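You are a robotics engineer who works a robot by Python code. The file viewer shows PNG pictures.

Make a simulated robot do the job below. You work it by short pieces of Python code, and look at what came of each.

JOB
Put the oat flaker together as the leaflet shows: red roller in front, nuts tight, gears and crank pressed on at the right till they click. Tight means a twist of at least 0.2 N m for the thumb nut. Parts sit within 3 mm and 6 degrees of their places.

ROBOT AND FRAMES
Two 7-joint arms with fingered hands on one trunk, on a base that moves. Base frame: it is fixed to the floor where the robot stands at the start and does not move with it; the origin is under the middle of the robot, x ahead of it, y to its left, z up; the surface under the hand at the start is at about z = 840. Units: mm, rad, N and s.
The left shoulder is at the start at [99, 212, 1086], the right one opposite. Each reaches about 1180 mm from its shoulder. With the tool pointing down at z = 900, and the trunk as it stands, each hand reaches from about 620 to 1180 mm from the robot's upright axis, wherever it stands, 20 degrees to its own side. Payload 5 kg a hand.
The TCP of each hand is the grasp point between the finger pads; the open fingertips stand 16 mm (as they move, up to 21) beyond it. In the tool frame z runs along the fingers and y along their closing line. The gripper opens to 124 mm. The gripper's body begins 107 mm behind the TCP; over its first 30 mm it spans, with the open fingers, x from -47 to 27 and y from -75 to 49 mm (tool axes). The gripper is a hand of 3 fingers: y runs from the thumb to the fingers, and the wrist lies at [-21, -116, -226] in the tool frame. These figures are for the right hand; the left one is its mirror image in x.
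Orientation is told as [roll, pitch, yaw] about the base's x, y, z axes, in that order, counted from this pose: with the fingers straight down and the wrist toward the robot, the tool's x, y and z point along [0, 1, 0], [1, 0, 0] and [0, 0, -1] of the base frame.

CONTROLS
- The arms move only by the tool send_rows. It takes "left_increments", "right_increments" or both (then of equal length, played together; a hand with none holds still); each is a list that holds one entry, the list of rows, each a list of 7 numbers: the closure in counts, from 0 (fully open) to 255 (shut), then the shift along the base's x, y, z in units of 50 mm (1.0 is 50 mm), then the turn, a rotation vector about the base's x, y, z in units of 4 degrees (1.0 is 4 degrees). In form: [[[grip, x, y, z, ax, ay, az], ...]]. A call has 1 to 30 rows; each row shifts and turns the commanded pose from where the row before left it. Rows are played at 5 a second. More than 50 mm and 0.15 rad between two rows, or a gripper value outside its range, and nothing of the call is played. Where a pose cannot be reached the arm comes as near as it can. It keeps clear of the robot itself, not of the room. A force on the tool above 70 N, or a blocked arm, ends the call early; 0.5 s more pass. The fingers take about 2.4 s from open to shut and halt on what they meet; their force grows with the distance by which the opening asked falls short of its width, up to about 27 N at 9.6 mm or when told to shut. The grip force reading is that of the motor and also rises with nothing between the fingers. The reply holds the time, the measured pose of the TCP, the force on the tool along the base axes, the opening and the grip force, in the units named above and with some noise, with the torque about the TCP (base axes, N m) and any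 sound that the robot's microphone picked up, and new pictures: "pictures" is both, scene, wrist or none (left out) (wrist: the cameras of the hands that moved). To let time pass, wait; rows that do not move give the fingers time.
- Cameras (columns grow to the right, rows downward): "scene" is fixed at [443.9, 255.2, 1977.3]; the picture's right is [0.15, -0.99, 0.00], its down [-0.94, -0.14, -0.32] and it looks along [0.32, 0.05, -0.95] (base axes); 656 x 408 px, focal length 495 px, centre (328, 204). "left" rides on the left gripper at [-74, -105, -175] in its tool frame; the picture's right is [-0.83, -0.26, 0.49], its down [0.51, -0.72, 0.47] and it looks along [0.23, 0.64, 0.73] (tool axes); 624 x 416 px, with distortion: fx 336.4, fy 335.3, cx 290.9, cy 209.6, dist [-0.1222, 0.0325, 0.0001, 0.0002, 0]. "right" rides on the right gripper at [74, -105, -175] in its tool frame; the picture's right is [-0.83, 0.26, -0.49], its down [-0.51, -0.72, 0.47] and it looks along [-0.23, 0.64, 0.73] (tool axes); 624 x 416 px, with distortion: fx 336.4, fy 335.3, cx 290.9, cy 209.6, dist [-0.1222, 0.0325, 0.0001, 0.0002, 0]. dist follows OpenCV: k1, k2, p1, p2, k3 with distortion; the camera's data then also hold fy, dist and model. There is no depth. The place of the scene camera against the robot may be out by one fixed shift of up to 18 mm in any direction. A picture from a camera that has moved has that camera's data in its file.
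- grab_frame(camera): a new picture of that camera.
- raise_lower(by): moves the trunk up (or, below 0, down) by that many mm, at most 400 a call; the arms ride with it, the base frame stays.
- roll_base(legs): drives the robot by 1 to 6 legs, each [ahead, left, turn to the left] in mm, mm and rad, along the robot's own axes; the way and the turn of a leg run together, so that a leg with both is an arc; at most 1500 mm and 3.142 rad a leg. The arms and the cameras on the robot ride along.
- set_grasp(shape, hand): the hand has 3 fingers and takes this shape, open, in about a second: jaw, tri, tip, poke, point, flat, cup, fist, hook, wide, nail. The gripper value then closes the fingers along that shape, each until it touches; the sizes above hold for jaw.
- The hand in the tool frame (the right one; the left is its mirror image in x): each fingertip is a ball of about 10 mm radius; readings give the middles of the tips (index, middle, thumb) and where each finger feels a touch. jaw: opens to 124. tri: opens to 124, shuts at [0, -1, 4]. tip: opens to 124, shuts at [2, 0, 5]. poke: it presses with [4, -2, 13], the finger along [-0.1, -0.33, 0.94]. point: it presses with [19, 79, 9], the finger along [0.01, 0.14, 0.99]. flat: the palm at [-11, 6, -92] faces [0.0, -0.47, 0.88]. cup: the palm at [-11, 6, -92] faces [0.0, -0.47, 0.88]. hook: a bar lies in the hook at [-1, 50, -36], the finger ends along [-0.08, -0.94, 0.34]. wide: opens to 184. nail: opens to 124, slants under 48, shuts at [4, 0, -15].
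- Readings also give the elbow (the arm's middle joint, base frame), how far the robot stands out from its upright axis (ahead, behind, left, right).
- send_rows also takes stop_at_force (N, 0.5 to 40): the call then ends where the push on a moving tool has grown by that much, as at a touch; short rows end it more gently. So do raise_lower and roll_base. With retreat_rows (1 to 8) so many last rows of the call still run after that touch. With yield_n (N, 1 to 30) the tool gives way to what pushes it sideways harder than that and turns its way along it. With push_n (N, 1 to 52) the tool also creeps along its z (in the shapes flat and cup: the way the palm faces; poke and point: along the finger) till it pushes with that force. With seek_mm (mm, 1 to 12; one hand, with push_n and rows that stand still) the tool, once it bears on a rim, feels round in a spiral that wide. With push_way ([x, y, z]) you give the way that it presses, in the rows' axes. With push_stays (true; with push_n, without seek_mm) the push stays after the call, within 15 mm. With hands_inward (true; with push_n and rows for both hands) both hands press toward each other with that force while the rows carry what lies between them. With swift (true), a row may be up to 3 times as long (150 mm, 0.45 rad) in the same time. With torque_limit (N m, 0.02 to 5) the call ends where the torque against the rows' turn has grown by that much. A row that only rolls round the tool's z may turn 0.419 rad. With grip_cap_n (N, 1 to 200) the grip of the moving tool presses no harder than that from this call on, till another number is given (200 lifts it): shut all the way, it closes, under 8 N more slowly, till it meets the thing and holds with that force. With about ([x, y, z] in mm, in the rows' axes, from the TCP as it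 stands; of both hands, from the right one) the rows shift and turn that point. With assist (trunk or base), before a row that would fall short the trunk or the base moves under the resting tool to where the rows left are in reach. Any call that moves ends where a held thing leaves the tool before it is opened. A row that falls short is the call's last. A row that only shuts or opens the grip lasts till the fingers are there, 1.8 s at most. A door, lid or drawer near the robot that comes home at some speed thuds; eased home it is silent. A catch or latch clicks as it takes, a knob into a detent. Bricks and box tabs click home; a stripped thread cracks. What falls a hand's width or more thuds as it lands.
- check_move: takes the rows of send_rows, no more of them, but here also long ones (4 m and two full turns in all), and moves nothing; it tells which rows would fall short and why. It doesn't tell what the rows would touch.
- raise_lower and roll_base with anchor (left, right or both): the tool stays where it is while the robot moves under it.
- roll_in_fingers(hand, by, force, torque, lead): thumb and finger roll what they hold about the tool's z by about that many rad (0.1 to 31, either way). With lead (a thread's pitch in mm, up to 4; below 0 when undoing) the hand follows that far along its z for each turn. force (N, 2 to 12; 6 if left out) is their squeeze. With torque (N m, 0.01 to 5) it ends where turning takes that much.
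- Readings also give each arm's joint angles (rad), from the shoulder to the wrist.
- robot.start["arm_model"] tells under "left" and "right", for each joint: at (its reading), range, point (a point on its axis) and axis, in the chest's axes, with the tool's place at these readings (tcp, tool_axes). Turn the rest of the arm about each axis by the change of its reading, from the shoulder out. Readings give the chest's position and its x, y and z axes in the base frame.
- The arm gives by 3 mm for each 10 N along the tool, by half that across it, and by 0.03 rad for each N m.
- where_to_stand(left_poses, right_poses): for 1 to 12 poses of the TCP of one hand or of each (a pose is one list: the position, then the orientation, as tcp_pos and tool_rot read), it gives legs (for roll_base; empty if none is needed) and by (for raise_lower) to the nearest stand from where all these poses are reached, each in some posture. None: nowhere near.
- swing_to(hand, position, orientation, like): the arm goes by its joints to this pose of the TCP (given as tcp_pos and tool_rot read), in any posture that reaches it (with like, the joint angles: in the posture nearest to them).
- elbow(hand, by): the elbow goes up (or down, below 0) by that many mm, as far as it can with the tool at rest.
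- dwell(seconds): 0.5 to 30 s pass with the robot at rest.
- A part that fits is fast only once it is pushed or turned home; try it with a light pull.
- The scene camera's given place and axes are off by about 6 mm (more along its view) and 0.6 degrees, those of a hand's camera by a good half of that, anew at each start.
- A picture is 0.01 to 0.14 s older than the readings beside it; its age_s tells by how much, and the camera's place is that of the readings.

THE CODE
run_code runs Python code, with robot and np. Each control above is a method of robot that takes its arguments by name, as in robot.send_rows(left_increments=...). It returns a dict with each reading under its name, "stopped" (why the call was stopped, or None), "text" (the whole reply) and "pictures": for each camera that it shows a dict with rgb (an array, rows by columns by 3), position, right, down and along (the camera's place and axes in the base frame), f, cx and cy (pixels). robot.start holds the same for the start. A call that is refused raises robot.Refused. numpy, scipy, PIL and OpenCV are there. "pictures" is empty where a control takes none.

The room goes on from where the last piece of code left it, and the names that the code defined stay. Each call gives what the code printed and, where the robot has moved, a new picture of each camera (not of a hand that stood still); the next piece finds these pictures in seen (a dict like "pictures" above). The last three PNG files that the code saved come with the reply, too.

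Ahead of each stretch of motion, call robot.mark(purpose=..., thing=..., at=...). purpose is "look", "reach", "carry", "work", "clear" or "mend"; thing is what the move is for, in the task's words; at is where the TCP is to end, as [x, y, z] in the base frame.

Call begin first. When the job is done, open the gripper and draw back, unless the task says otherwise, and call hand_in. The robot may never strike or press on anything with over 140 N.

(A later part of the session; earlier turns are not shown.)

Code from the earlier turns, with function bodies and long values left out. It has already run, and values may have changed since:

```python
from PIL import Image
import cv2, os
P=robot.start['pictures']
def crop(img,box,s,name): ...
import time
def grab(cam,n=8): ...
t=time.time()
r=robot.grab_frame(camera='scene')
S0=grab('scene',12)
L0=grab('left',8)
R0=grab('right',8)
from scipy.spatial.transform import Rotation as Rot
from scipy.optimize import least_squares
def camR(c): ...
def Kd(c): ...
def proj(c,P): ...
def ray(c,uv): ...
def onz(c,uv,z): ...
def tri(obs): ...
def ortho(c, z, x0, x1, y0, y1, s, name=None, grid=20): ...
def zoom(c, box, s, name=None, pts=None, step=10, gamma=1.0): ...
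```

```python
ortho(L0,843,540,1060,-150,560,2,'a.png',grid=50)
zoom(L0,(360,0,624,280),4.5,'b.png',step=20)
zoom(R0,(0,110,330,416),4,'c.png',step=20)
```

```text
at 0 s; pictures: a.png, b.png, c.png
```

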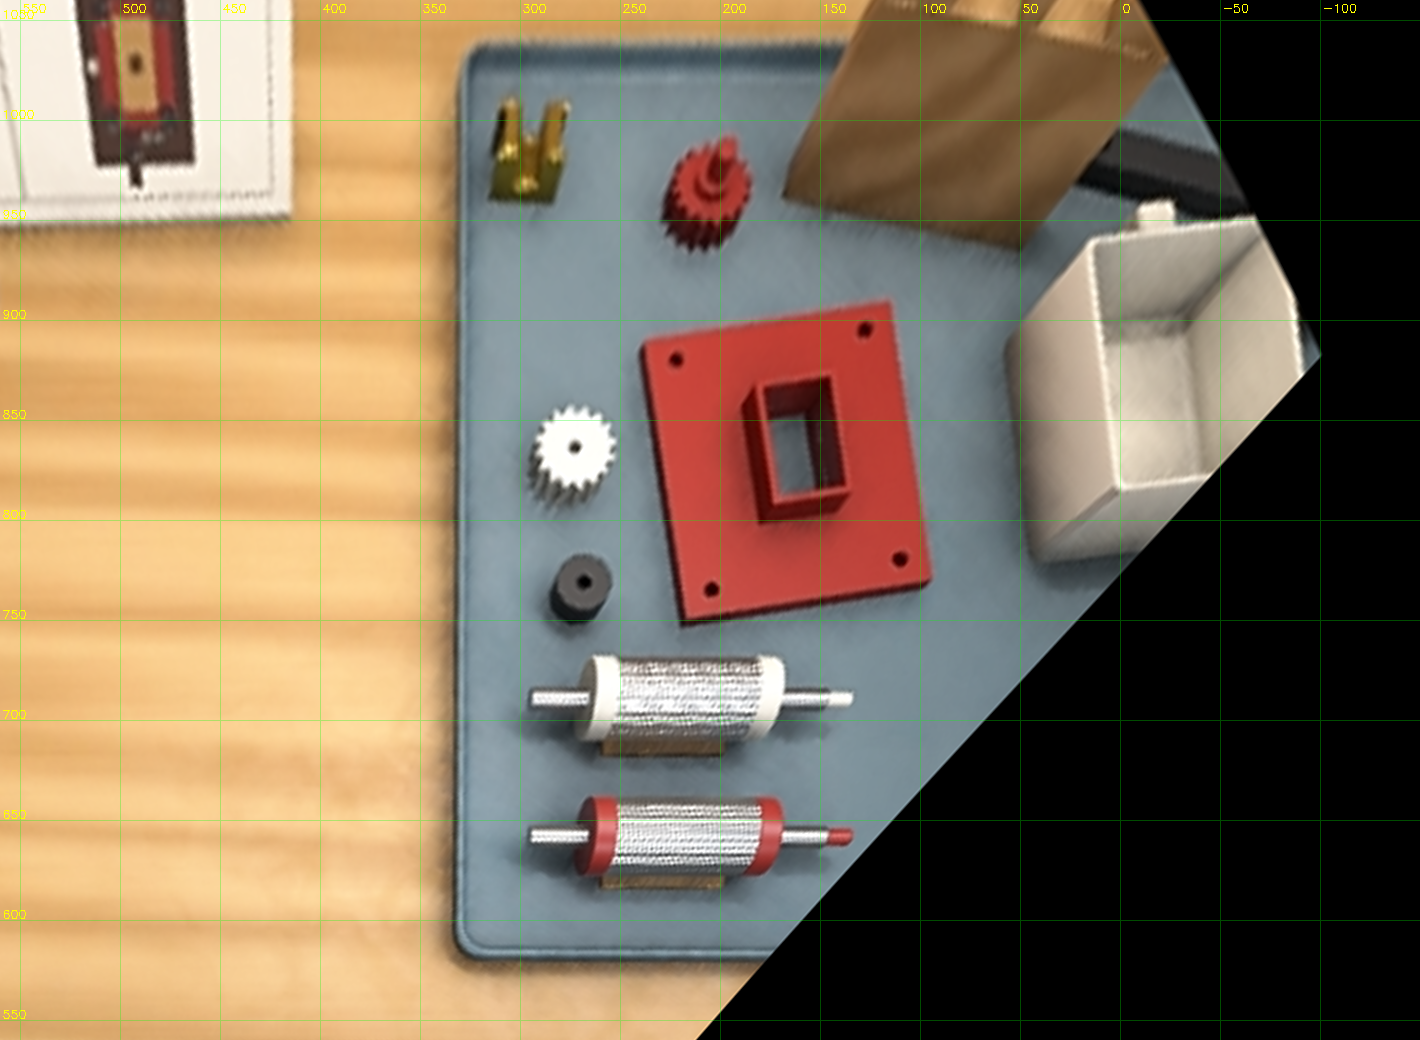

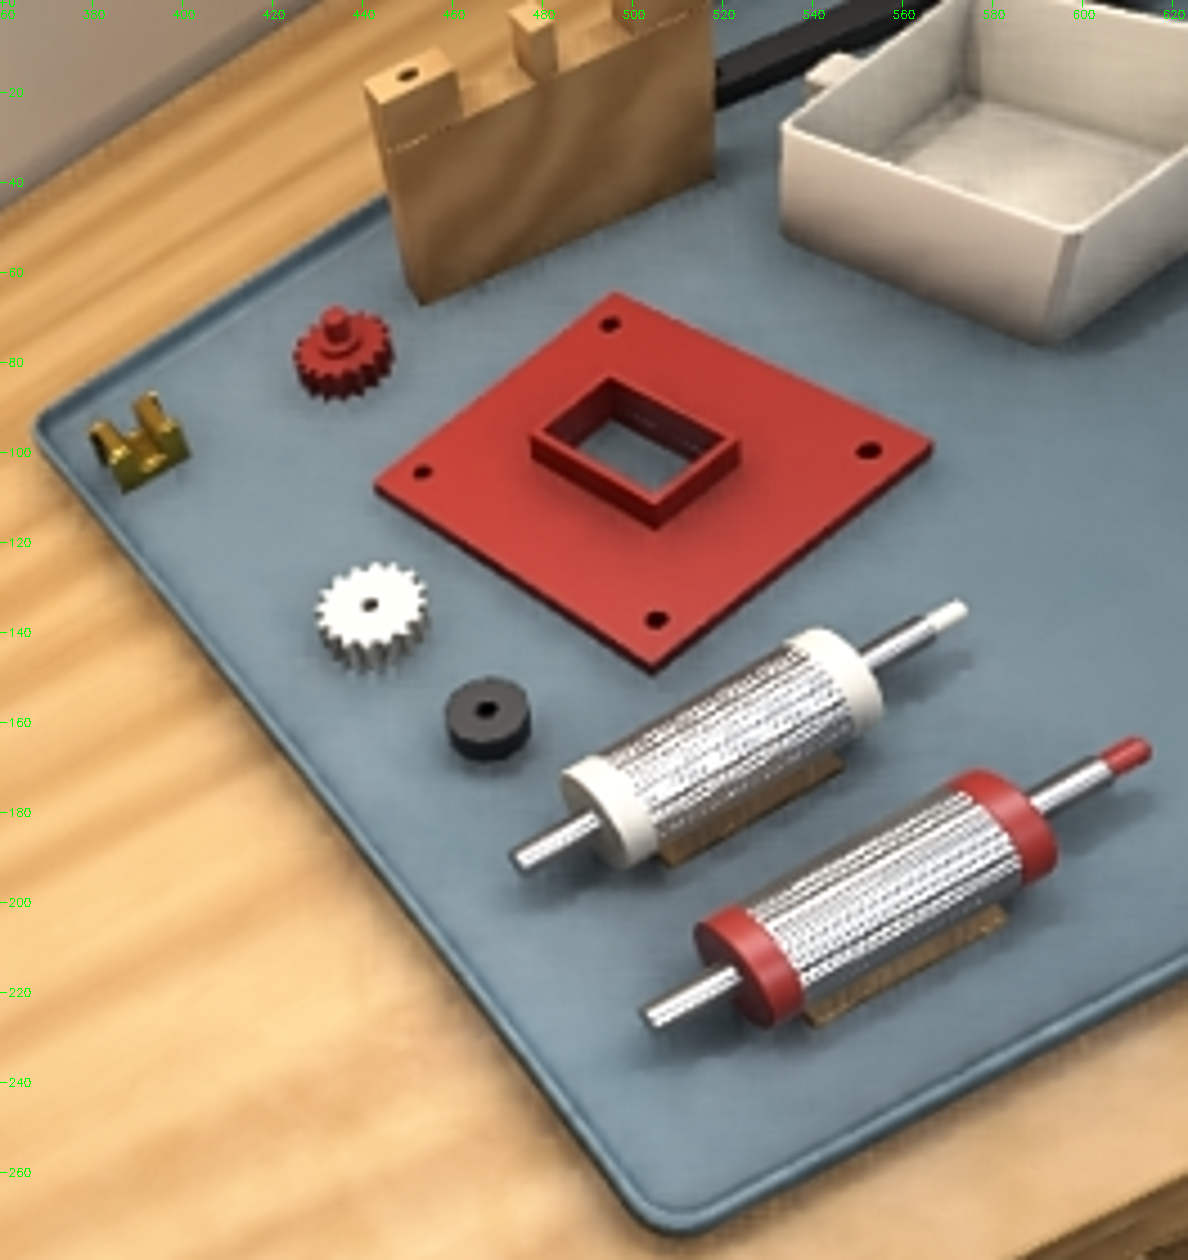

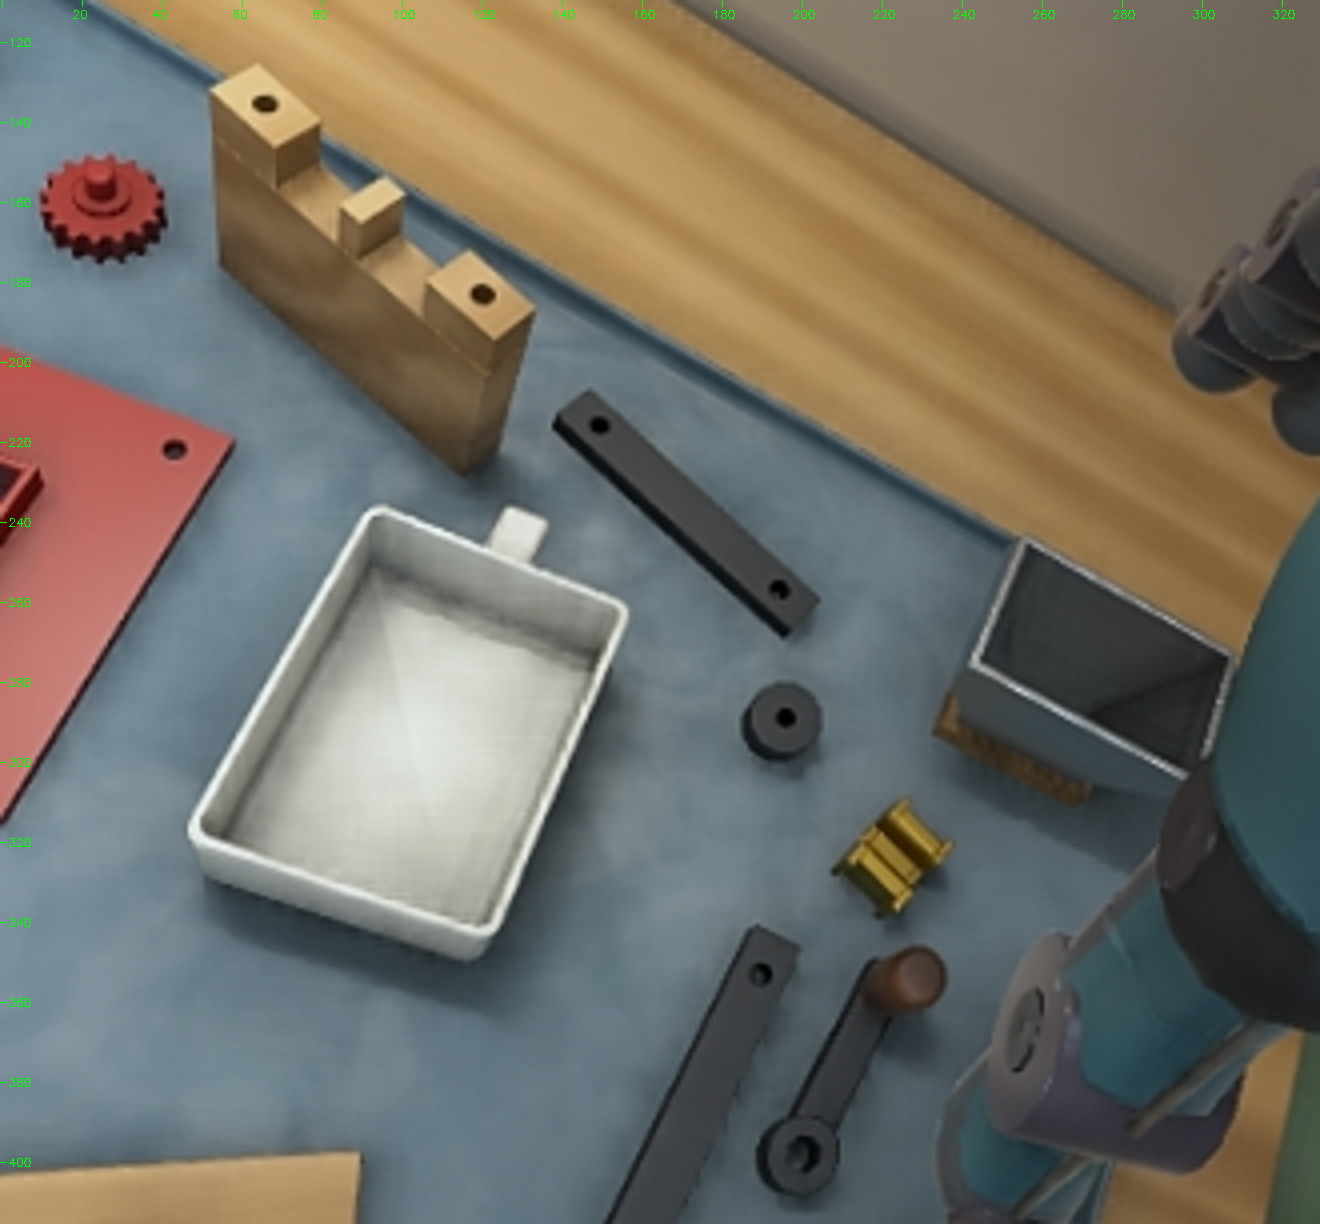

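```python
def blob(c,uv,r=3.5,dark=True,it=3):
    g=c['rgb'].astype(float).max(2) if dark else c['rgb'].astype(float).mean(2)
    u=np.array(uv,float)
    for _ in range(it):
        x0,y0=int(round(u[0])),int(round(u[1]));n=int(r+3)
        ys,xs=np.mgrid[max(y0-n,0):min(y0+n+1,g.shape[0]),max(x0-n,0):min(x0+n+1,g.shape[1])]
        d=np.hypot(xs-u[0],ys-u[1]);G=g[ys,xs]
        bg=np.median(G[(d>r)&(d<r+1.5)])
        w=(bg-G) if dark else (G-bg)
        w=w*(d<=r); w=np.clip(w-0.2*w.max(),0,None)
        u=np.array([(w*xs).sum(),(w*ys).sum()])/w.sum()
    return u
def zb(box,s,p): return np.array([box[0]+p[0]/s-.5,box[1]+p[1]/s-.5])
VIEWS={'S0':S0,'L0':L0,'R0':R0}
OBS=[]
def add(v,name,uv,r=None,sig=.35):
    if r: uv=blob(VIEWS[v],uv,r)
    OBS[:]=[o for o in OBS if not(o[0]==v and o[1]==name)]
    OBS.append((v,name,np.array(uv,float),sig)); return uv
bs=(295,115);bl=(360,0);br=(0,110)
for n,p in dict(p_bl=(316,330),p_br=(492,329),p_fl=(323,537),p_fr=(505,535),wg=(208,397),n1=(198,517),n2=(924,355),n3=(900,852),wA1=(491,116),wA2=(668,176),sA1=(716,208),sA2=(881,271),sB1=(976,516),sB2=(964,693),wB1=(1224,657),wB2=(1227,859),crank=(1046,615)).items():
    add('S0',n,zb(bs,4.5,p),2.6)
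for n,p in dict(p_bl=(422,471),p_br=(610,324),p_fl=(656,620),p_fr=(868,450),wg=(370,605),n1=(486,709),wA1=(407,75)).items():
    add('L0',n,zb(bl,4.5,p),3.6)
for n,p in dict(p_br=(174,449),n2=(786,717),wA1=(264,103),wA2=(483,293),sA1=(599,425),sA2=(779,589),sB1=(760,974),crank=(803,1154)).items():
    add('R0',n,zb(br,4,p),4.2)
CAL={'scene':np.zeros(6),'left':np.zeros(6),'right':np.zeros(6)}
def corr(c,x=None):
    if c.get('corrected'): return c
    if x is None: x=CAL[c['cam']]
    R=camR(c); U,_,Vt=np.linalg.svd(R); R=U@Vt
    d=dict(c); d['position']=c['position']+R.T@x[:3]
    R2=Rot.from_rotvec(x[3:]/1000).as_matrix().T@R
    d['right'],d['down'],d['along']=R2; d['corrected']=True
    return d
PTS={}; ZPRI={}
def bundle(verbose=True,extra=None):
    from collections import Counter
    cnt=Counter(o[1] for o in OBS)
    names=[n for n in cnt if cnt[n]>=2]
    obs=[o for o in OBS if o[1] in names]
    for n in names:
        if n not in PTS: PTS[n]=tri([(corr(VIEWS[o[0]]),o[2]) for o in obs if o[1]==n])[0]
    vs=sorted({o[0] for o in obs}); hv=[v for v in vs if VIEWS[v]['cam']!='scene']
    x0=np.r_[CAL['scene'],CAL['left'],CAL['right'],np.zeros(6*len(hv)),np.concatenate([PTS[n] for n in names])]
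    idx={n:i for i,n in enumerate(names)}
    byv={v:[o for o in obs if o[0]==v] for v in vs}
    def f(x,out=False):
        cal=dict(scene=x[:6],left=x[6:12],right=x[12:18]);pv=x[18:18+6*len(hv)].reshape(-1,6);P=x[18+6*len(hv):].reshape(-1,3)
        r=[x[:6]/[12,12,14,8,8,8],x[6:12]/[2.5,2.5,2.5,5,5,5],x[12:18]/[2.5,2.5,2.5,5,5,5],(pv/[.3,.3,.3,.8,.8,.8]).ravel()]
        res={}
        for v in vs:
            c=VIEWS[v]; cc=corr(c,cal[c['cam']]+(pv[hv.index(v)] if v in hv else 0))
            e=proj(cc,P[[idx[o[1]] for o in byv[v]]])-np.array([o[2] for o in byv[v]])
            res[v]=e
            r.append((e/np.array([o[3] for o in byv[v]])[:,None]).ravel())
        if extra: r.append(np.array(extra({n:P[idx[n]] for n in names}),float))
        if out: return cal,pv,P,res
        return np.concatenate(r)
    s=least_squares(f,x0,loss='soft_l1',f_scale=2.)
    cal,pv,P,res=f(s.x,True); CAL.update({k:v.copy() for k,v in cal.items()})
    for n in names: PTS[n]=P[idx[n]]
    cov=np.linalg.inv(s.jac.T@s.jac); sd=np.sqrt(np.diag(cov))
    if verbose:
        for i,k in enumerate(('scene','left','right')): print(k,CAL[k],'+-',sd[6*i:6*i+6])
        for v in vs: print(v,'rms',np.sqrt((res[v]**2).mean()).round(2),pv[hv.index(v)] if v in hv else '',[(o[1],e.round(1).tolist()) for o,e in zip(byv[v],res[v]) if np.abs(e).max()>2.5*o[3]])
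        for n in names: print(n,PTS[n],sd[18+6*len(hv)+3*idx[n]:][:3])
bundle()
print('table front',onz(corr(S0),[(48,284),(300,322),(608,371)],840),'back',onz(corr(S0),[(310,65),(600,99)],840))
print('leaflet foot',onz(corr(S0),[(126,130),(293,148)],840))
```

```text
scene [ 3.83  4.98 30.34 -3.34 -4.76  0.44] +- [7.14 6.89 7.62 6.01 6.11 3.8 ]
left [-0.61  0.93  1.87 -3.84 -3.49  0.85] +- [2.32 2.45 2.37 4.78 4.46 4.01]
right [ 2.01  0.1  -1.79 -0.27  2.78 -0.94] +- [2.67 2.23 2.45 4.42 5.06 3.96]
L0 rms 0.03 [-0.01  0.01  0.03 -0.09 -0.08  0.02] []
R0 rms 0.04 [ 0.03  0.   -0.02 -0.01  0.07 -0.02] []
S0 rms 0.07  []
p_bl [864.95 233.63 857.17] [4.18 2.94 5.83]
p_br [879.77 142.78 856.81] [4.15 2.9  5.8 ]
p_fl [755.06 215.83 856.24] [3.38 2.95 5.57]
p_fr [770.16 124.7  855.61] [3.43 3.07 5.71]
wg [817.78 284.2  863.61] [3.87 2.97 5.62]
n1 [753.17 279.85 864.5 ] [3.48 2.96 5.54]
n2 [896.13 -78.54 863.33] [4.89 4.12 8.29]
wA1 [955.62 163.73 947.98] [4.61 2.82 4.89]
wA2 [936.62  74.69 946.78] [4.51 3.   5.17]
sA1 [964.51  32.99 859.78] [5.2  3.35 6.69]
sA2 [941.29 -55.39 859.77] [5.36 3.96 7.82]
sB1 [ 814.95 -109.88  857.62] [3.87 4.38 8.78]
crank [ 769.87 -145.67  861.75] [3.4  4.75 8.82]
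table front [[ 535.72  906.73  840.  ]
 [ 539.66  333.24  840.  ]
 [ 538.98 -327.87  840.  ]] back [[1189.12  419.04  840.  ]
 [1199.81 -324.79  840.  ]]
leaflet foot [[934.3  841.54 840.  ]
 [948.41 421.35 840.  ]]
at 0 s; pictures: none, as the robot has not moved
```

```python
AM=robot.start['arm_model']
R_HOME=np.array([[0,1,0],[1,0,0],[0,0,-1.]]).T  # columns tool x,y,z
def rpy2R(r): return Rot.from_euler('xyz',r).as_matrix()@R_HOME
def R2rpy(R): return Rot.from_matrix(R@R_HOME.T).as_euler('xyz')
def RY(yaw,pitch=0,roll=0): return rpy2R(np.radians([roll,pitch,yaw]))
def rod(a,t):
    K=np.array([[0,-a[2],a[1]],[a[2],0,-a[0]],[-a[1],a[0],0]]);return np.eye(3)+np.sin(t)*K+(1-np.cos(t))*K@K
for h in AM:
    m=AM[h]; m['P']=np.array(m['point']);m['A']=np.array(m['axis']);m['A']/=np.linalg.norm(m['A'],axis=1)[:,None];m['rg']=np.array(m['range']);m['q0']=np.array(m['at'])
def fk(h,q,chest):
    m=AM[h];R=chest[1].copy();t=chest[0].copy();pts=[];ax=[]
    for i in range(7):
        p=R@m['P'][i]+t;a=R@m['A'][i];pts.append(p);ax.append(a)
        Q=rod(a,q[i]-m['q0'][i]);R=Q@R;t=Q@(t-p)+p
    return R@np.array(m['tcp'])+t,R@np.array(m['tool_axes']).T,np.array(pts),np.array(ax)
def ik(h,p,R,chest,q0,it=60,margin=.03):
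    m=AM[h];q=np.array(q0,float);lo=m['rg'][:,0]+margin;hi=m['rg'][:,1]-margin
    for _ in range(it):
        P,Q,pts,ax=fk(h,q,chest)
        e=np.r_[(p-P)/300,Rot.from_matrix(R@Q.T).as_rotvec()]
        if np.abs(e).max()<2e-3: return q,True
        J=np.r_[np.cross(ax,P-pts).T/300,ax.T]
        n=np.linalg.norm(e); 
        if n>.5:e*=.5/n
        free=np.ones(7,bool)
        for k in range(3):
            Jf=J*free; dq=Jf.T@np.linalg.solve(Jf@Jf.T+2e-3*np.eye(6),e)
            bad=((q+dq<lo)|(q+dq>hi))&free&((q<=lo+1e-6)|(q>=hi-1e-6))
            if not bad.any():break
            free&=~bad
        q=np.clip(q+dq,lo,hi)
    return q,False
def chest_of(r): return np.array(r['chest position'],float),np.array(r['chest axes'],float).T
ch0=chest_of(robot.start)
print(fk('right',AM['right']['q0'],ch0)[:3])
def sweep(h,p,ch,pitch=0):
    out=[]
    q,ok=ik(h,np.array(p,float),RY(0,pitch),ch,AM[h]['q0'],150)
    if not ok: return None
    for sg in (-1,1):
        qq=q;last=0
        for y in range(10,200,10):
            qq,ok=ik(h,np.array(p,float),RY(sg*y,pitch),ch,qq)
            if not ok or fk(h,qq,ch)[2][3][2]<930:break
            last=sg*y
        out.append(last)
    return out
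T=dict(wallA=(946,119,930),wallB=(690,-190,930),b1=(960,305,865),b2=(870,-135,865),b3=(820,-220,865),b4=(665,-130,865),red=(630,235,875),plate=(818,180,865),hop=(960,-170,900),drawer=(830,25,890),asm=(770,745,950),asmhi=(770,745,1100))
for Y,dz in ((250,0),(400,0),(400,100)):
    ch=(ch0[0]+[0,Y,dz],ch0[1]);print(Y,dz)
    for h in ('right','left'): print(' ',h,{k:sweep(h,v,ch) for k,v in T.items()})
```

```text
(array([ 816.51,  -94.7 , 1153.65]), array([[ 0.,  1., -0.],
       [ 1., -0.,  0.],
       [ 0.,  0., -1.]]), array([[  99.25, -127.6 , 1086.5 ],
       [  99.25, -211.3 , 1086.5 ],
       [ 230.11, -267.8 , 1069.65],
       [ 547.98, -378.3 , 1056.34],
       [ 619.77, -302.7 , 1158.32],
       [ 700.63, -116.  , 1379.14],
       [ 733.8 , -116.  , 1335.21]]))
250 0
  right {'wallA': [-120, 110], 'wallB': [-140, 190], 'b1': [-90, 100], 'b2': [0, 0], 'b3': [0, 0], 'b4': [0, 60], 'red': [-100, 0], 'plate': [0, 0], 'hop': [-120, 80], 'drawer': [0, 0], 'asm': None, 'asmhi': None}
  left {'wallA': None, 'wallB': None, 'b1': None, 'b2': None, 'b3': None, 'b4': None, 'red': None, 'plate': None, 'hop': None, 'drawer': None, 'asm': [-170, 160], 'asmhi': [-120, 130]}
400 0
  right {'wallA': [-130, 100], 'wallB': [-160, 170], 'b1': [0, 0], 'b2': [0, 100], 'b3': [-40, 100], 'b4': [-160, 190], 'red': [0, 0], 'plate': [0, 0], 'hop': [-110, 40], 'drawer': [0, 0], 'asm': [-40, 130], 'asmhi': [-30, 120]}
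  left {'wallA': None, 'wallB': None, 'b1': None, 'b2': None, 'b3': None, 'b4': None, 'red': None, 'plate': None, 'hop': None, 'drawer': None, 'asm': [-190, 130], 'asmhi': [-140, 100]}
400 100
  right {'wallA': [-140, 110], 'wallB': [-150, 170], 'b1': [-110, 100], 'b2': [-160, 90], 'b3': [-170, 90], 'b4': [-140, 190], 'red': [0, 190], 'plate': [-20, 190], 'hop': [-110, 40], 'drawer': [-150, 180], 'asm': [-40, 130], 'asmhi': [-40, 130]}
  left {'wallA': None, 'wallB': None, 'b1': None, 'b2': None, 'b3': None, 'b4': None, 'red': None, 'plate': [-150, 90], 'hop': None, 'drawer': None, 'asm': [-190, 130], 'asmhi': [-170, 120]}
at 0 s; pictures: none, as the robot has not moved
```

```python
def pose(p,yaw,pitch=0,roll=0): return [float(v) for v in p]+[float(np.radians(a)) for a in (roll,pitch,yaw)]
Rp=[pose((946,119,930),-12),pose((690,-190,930),90),pose((960,305,865),0),pose((870,-135,865),70),pose((820,-220,865),75),pose((630,235,875),0),pose((960,-170,900),0),pose((770,800,950),90),pose((770,800,1100),90),pose((770,745,950),0),pose((750,745,950),0,-50),pose((750,650,950),0,0,90)]
print(robot.where_to_stand(right_poses=Rp))
r=robot.check_move(right_increments=[[[0,2.6,4.28,-4,0,0,-3]]]); print(r)
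```

```text
{'stopped': None, 'text': 'legs: [[150.0, 375.0, 0.0]]\nby: 200.0', 'legs': [[150.0, 375.0, 0.0]], 'by': 200.0, 'pictures': {}}
{'stopped': None, 'text': 'every row is in reach\nright fingertips at the last pose, as now bent (base frame): [[1018.0, 113.0, 949.0], [1013.0, 88.0, 948.0], [876.0, 134.0, 951.0]]', 'every row is in reach': '', 'right fingertips at the last pose, as now bent (base frame)': [[1018.0, 113.0, 949.0], [1013.0, 88.0, 948.0], [876.0, 134.0, 951.0]], 'pictures': {}}
at 0 s; pictures: scene
```

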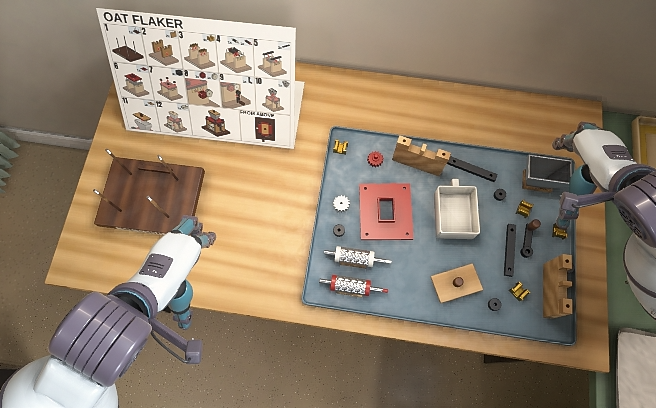

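```python
robot.mark(purpose='reach',thing='first side wall',at=[946,119,935])
r=robot.raise_lower(by=200,anchor='both'); print(r['text'])
LAST=r
```

```text
t: 3.7
left_tcp_pos: [561.4, 496.8, 1135.7]
left_tool_rot: [-0.001, 0.002, 0.002]
left_force: [0.0, -0.5, -0.3]
left_wrist_torque: [-0.02, -0.01, 0.02]
left_opening: 123.5
left_finger_force: 0.1
left_shape: jaw
left_fingertips: [[-9.8, 70.6, 4.5], [15.9, 71.7, 4.6], [-0.1, -72.0, 1.4]]
left_joint angles: [0.478, 1.166, 0.4, 2.159, 1.176, -1.593, 0.394]
left_elbow: [105.8, 657.3, 1111.1]
right_tcp_pos: [817.0, -94.4, 1153.1]
right_tool_rot: [-0.001, 0.001, 0.0]
right_force: [0.7, 0.9, 0.8]
right_wrist_torque: [0.02, 0.02, 0.0]
right_opening: 123.6
right_finger_force: 0.2
right_shape: jaw
right_fingertips: [[8.8, 71.1, 3.9], [-15.9, 71.8, 5.1], [-0.5, -73.0, 1.6]]
right_joint angles: [1.592, 0.497, -0.824, 1.723, 0.73, -1.738, 0.805]
right_elbow: [471.3, -418.0, 1146.8]
trunk travel left (down, up): [-475.0, 88.0]
robot x, y, heading: [0.1, -0.9, 0.003]
stands out: [912.0, 260.0, 747.0, 511.0]
chest position: [41.9, 0.5, 1291.9]
chest axes: [[0.9207, 0.0, -0.3903], [0.0, 1.0, 0.0], [0.3903, 0.0, 0.9207]]
at 4 s; pictures: scene
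```

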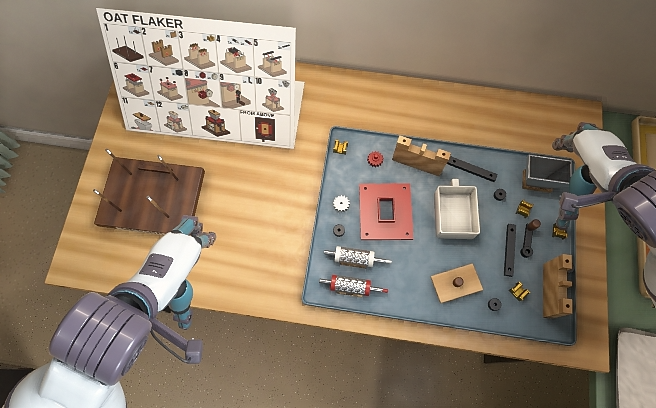

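```python
ch1=chest_of(LAST); qR=np.array(LAST['right_joint angles']); qL=np.array(LAST['left_joint angles'])
print(fk('right',qR,ch1)[0],fk('left',qL,ch1)[0])
def sweep(h,p,ch,q0):
    q,ok=ik(h,np.array(p,float),RY(0),ch,q0,200)
    if not ok: return None
    out=[];zmin=2000
    for sg in (-1,1):
        qq=q;last=0
        for y in range(10,200,10):
            qq,ok=ik(h,np.array(p,float),RY(sg*y),ch,qq)
            if not ok:break
            last=sg*y
        out.append(last)
    return out+[int(fk(h,q,ch)[2][3][2])]
for X,Y in ((150,375),(150,430),(100,430)):
    ch=(ch1[0]+[X,Y,0],ch1[1]);print(X,Y)
    print(' ',{k:sweep('right',v,ch,qR) for k,v in T.items()})
    print(' ',{k:sweep('left',v,ch,qL) for k,v in T.items()})
```

```text
[ 816.66  -94.63 1152.55] [ 561.24  497.86 1136.28]
150 375
  {'wallA': [-140, 190, 1059], 'wallB': [-140, 190, 1414], 'b1': [-120, 190, 1015], 'b2': [-150, 180, 1127], 'b3': [-150, 170, 1188], 'b4': [-130, 190, 1353], 'red': None, 'plate': [-100, 190, 1027], 'hop': [-170, 100, 1105], 'drawer': [-120, 190, 1096], 'asm': [-40, 160, 1055], 'asmhi': [-40, 160, 1145]}
  {'wallA': [-120, 70, 1071], 'wallB': None, 'b1': [-150, 130, 1004], 'b2': None, 'b3': None, 'b4': None, 'red': [-190, 50, 955], 'plate': [-190, 90, 980], 'hop': None, 'drawer': [-140, 40, 1040], 'asm': [-190, 110, 1044], 'asmhi': [-190, 120, 1140]}
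150 430
  {'wallA': [-130, 190, 1070], 'wallB': [-150, 180, 1431], 'b1': [-120, 190, 1019], 'b2': [-160, 170, 1139], 'b3': [-160, 160, 1195], 'b4': [-130, 190, 1374], 'red': None, 'plate': [-110, 190, 1048], 'hop': [-150, 80, 1113], 'drawer': [-130, 190, 1120], 'asm': [-70, 190, 1040], 'asmhi': [-70, 190, 1167]}
  {'wallA': [-110, 40, 1089], 'wallB': None, 'b1': [-140, 110, 1012], 'b2': None, 'b3': None, 'b4': None, 'red': [-190, 50, 980], 'plate': [-190, 100, 992], 'hop': None, 'drawer': [-120, 20, 1060], 'asm': [-190, 110, 1052], 'asmhi': [-190, 120, 1138]}
100 430
  {'wallA': [-160, 170, 1070], 'wallB': [-150, 180, 1353], 'b1': [-140, 140, 1029], 'b2': [-170, 120, 1112], 'b3': [-190, 110, 1149], 'b4': [-140, 190, 1320], 'red': [-80, 190, 1048], 'plate': [-110, 190, 1041], 'hop': [-130, 60, 1106], 'drawer': [-130, 190, 1097], 'asm': [-70, 170, 1053], 'asmhi': [-70, 170, 1139]}
  {'wallA': [-90, 30, 1109], 'wallB': None, 'b1': [-110, 90, 1027], 'b2': None, 'b3': None, 'b4': None, 'red': [-190, 60, 938], 'plate': [-160, 90, 1009], 'hop': None, 'drawer': [-110, 10, 1079], 'asm': [-190, 110, 1065], 'asmhi': [-190, 130, 1098]}
at 4 s; pictures: none, as the robot has not moved
```

```python
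r=robot.roll_base(legs=[[115,400,0]]); print(r['text']); LAST=r
S1=grab('scene',4); L1=grab('left',5); R1=grab('right',5)
VIEWS.update(S1=S1,L1=L1,R1=R1)
```

```text
t: 8.0
left_tcp_pos: [683.3, 896.1, 1137.0]
left_tool_rot: [0.0, 0.001, -0.007]
left_force: [0.1, -0.4, -0.1]
left_wrist_torque: [0.02, 0.01, -0.01]
left_opening: 123.5
left_finger_force: 0.0
left_shape: jaw
left_fingertips: [[-9.8, 70.6, 4.5], [15.9, 71.7, 4.6], [-0.1, -72.0, 1.4]]
left_joint angles: [0.48, 1.168, 0.4, 2.159, 1.178, -1.593, 0.394]
left_elbow: [231.6, 1058.5, 1110.4]
right_tcp_pos: [934.5, 302.2, 1152.8]
right_tool_rot: [0.0, 0.0, -0.009]
right_force: [-0.3, 0.2, 1.2]
right_wrist_torque: [0.02, 0.02, -0.05]
right_opening: 123.6
right_finger_force: 0.1
right_shape: jaw
right_fingertips: [[8.8, 71.1, 3.9], [-15.9, 71.8, 5.1], [-0.5, -73.0, 1.6]]
right_joint angles: [1.593, 0.497, -0.824, 1.723, 0.731, -1.74, 0.805]
right_elbow: [588.1, -17.8, 1144.1]
trunk travel left (down, up): [-475.0, 89.0]
robot x, y, heading: [119.6, 403.6, -0.01]
stands out: [912.0, 260.0, 747.0, 511.0]
chest position: [160.3, 403.6, 1292.7]
chest axes: [[0.9208, -0.0072, -0.3901], [0.008, 1.0, 0.0004], [0.39, -0.0035, 0.9208]]
at 8 s; pictures: scene, right, left
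```

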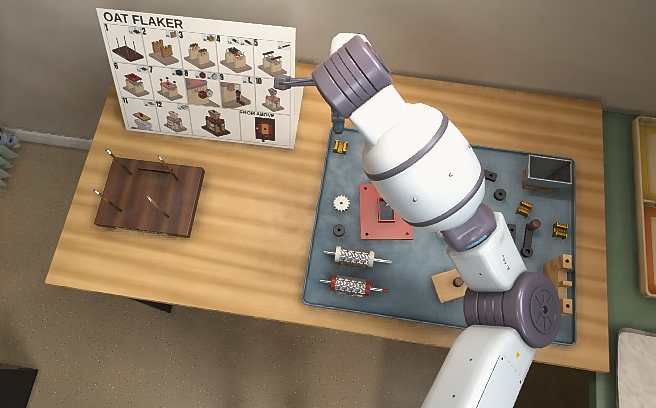

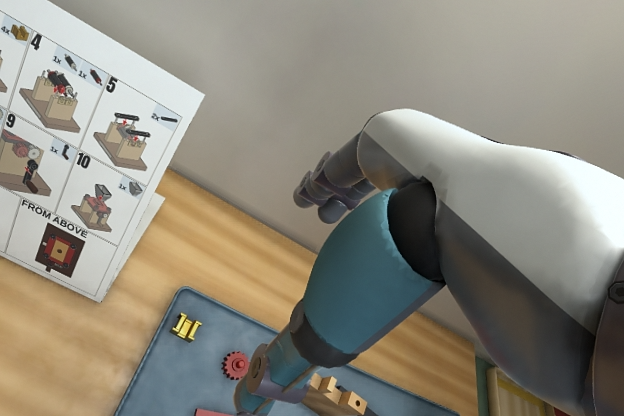

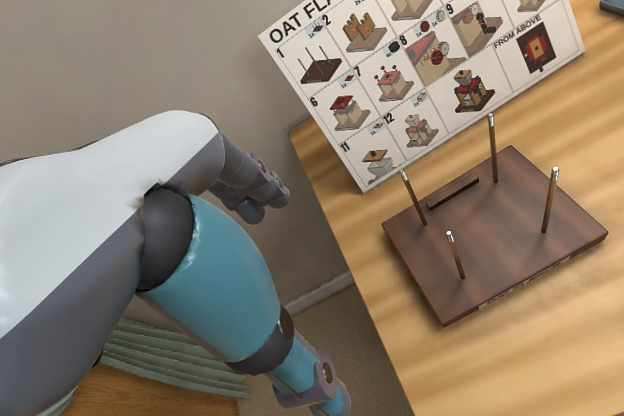

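```python
def rectify(c,quad,W,H,name):
    # quad pixel corners (tl,tr,br,bl) in picture c; undistort-aware
    K,d=Kd(c); q=cv2.undistortPoints(np.array(quad,float).reshape(-1,1,2),K,d).reshape(-1,2)
    Hm=cv2.getPerspectiveTransform(np.float32([[0,0],[W,0],[W,H],[0,H]]),np.float32(q))
    g=np.stack(np.meshgrid(np.arange(W),np.arange(H)),-1).astype(np.float32)
    n=cv2.perspectiveTransform(g.reshape(-1,1,2),Hm).reshape(-1,2)
    P=c['position']+100*np.c_[n,np.ones(len(n))]@np.linalg.inv(camR(c)).T
    uv=proj(c,P).reshape(H,W,2).astype(np.float32)
    Image.fromarray(cv2.remap(c['rgb'],uv[...,0],uv[...,1],cv2.INTER_LANCZOS4)).save(name)
zoom(L1,(255,0,595,200),4.5,'a.png',step=1000)
zoom(R1,(0,0,210,310),4.5,'b.png',step=1000)
zoom(L1,(370,100,624,340),5,'c.png',step=20)
```

```text
at 8 s; pictures: a.png, b.png, c.png
```

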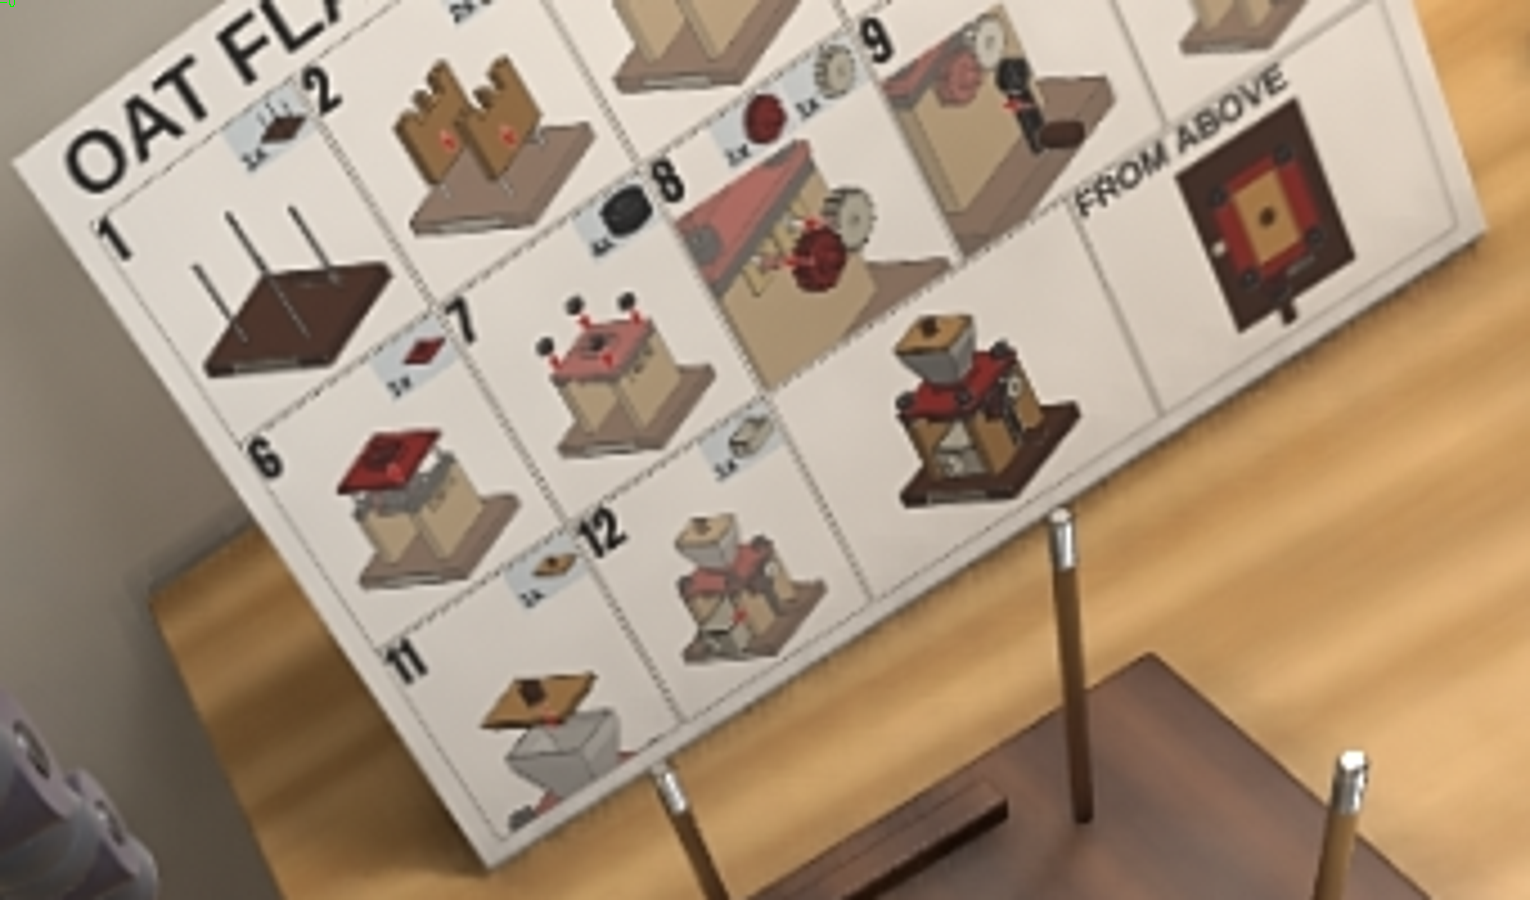

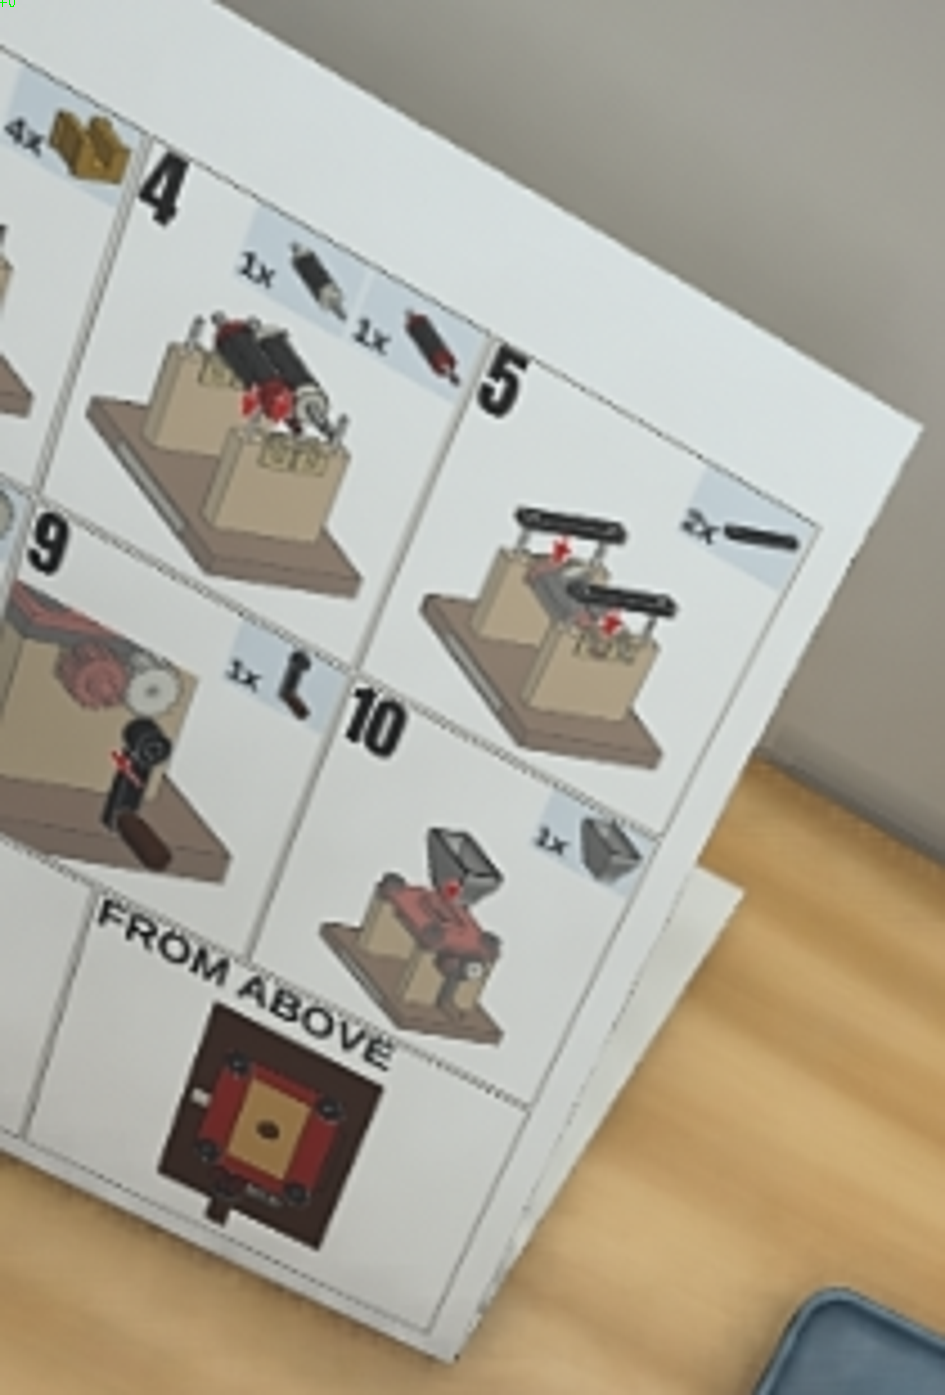

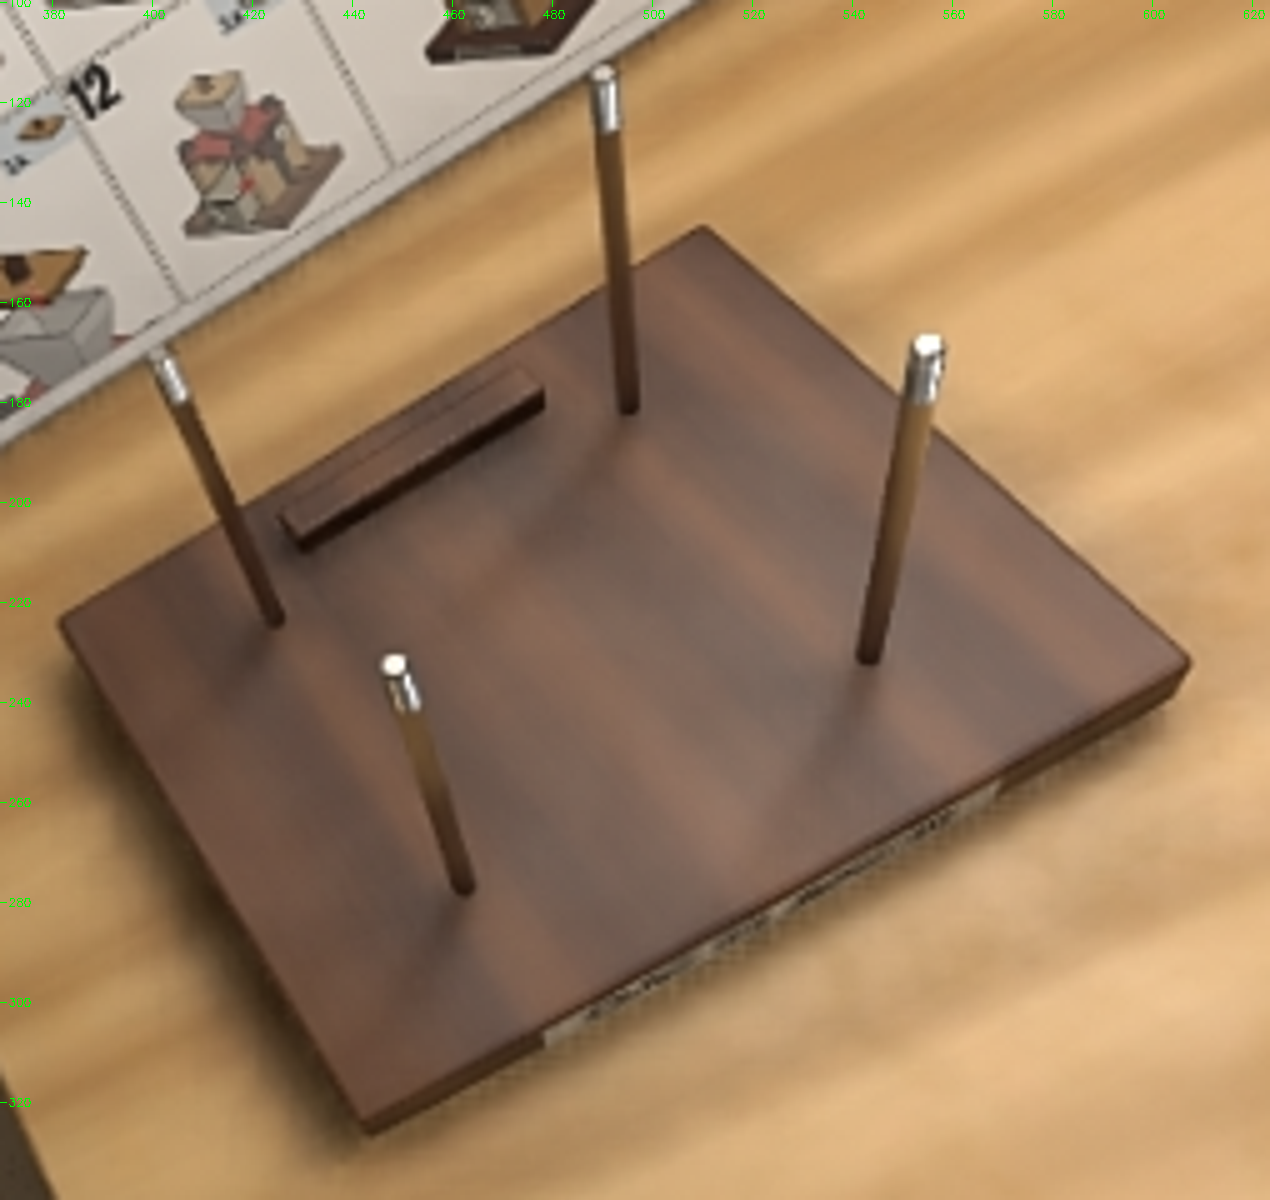

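```python
zoom(S1,(85,140,215,245),10,'a.png',step=10)
zoom(R1,(160,270,400,416),6,'b.png',step=10)
zoom(S1,(85,0,315,160),6,'c.png',step=10)
```

```text
at 8 s; pictures: a.png, b.png, c.png
```

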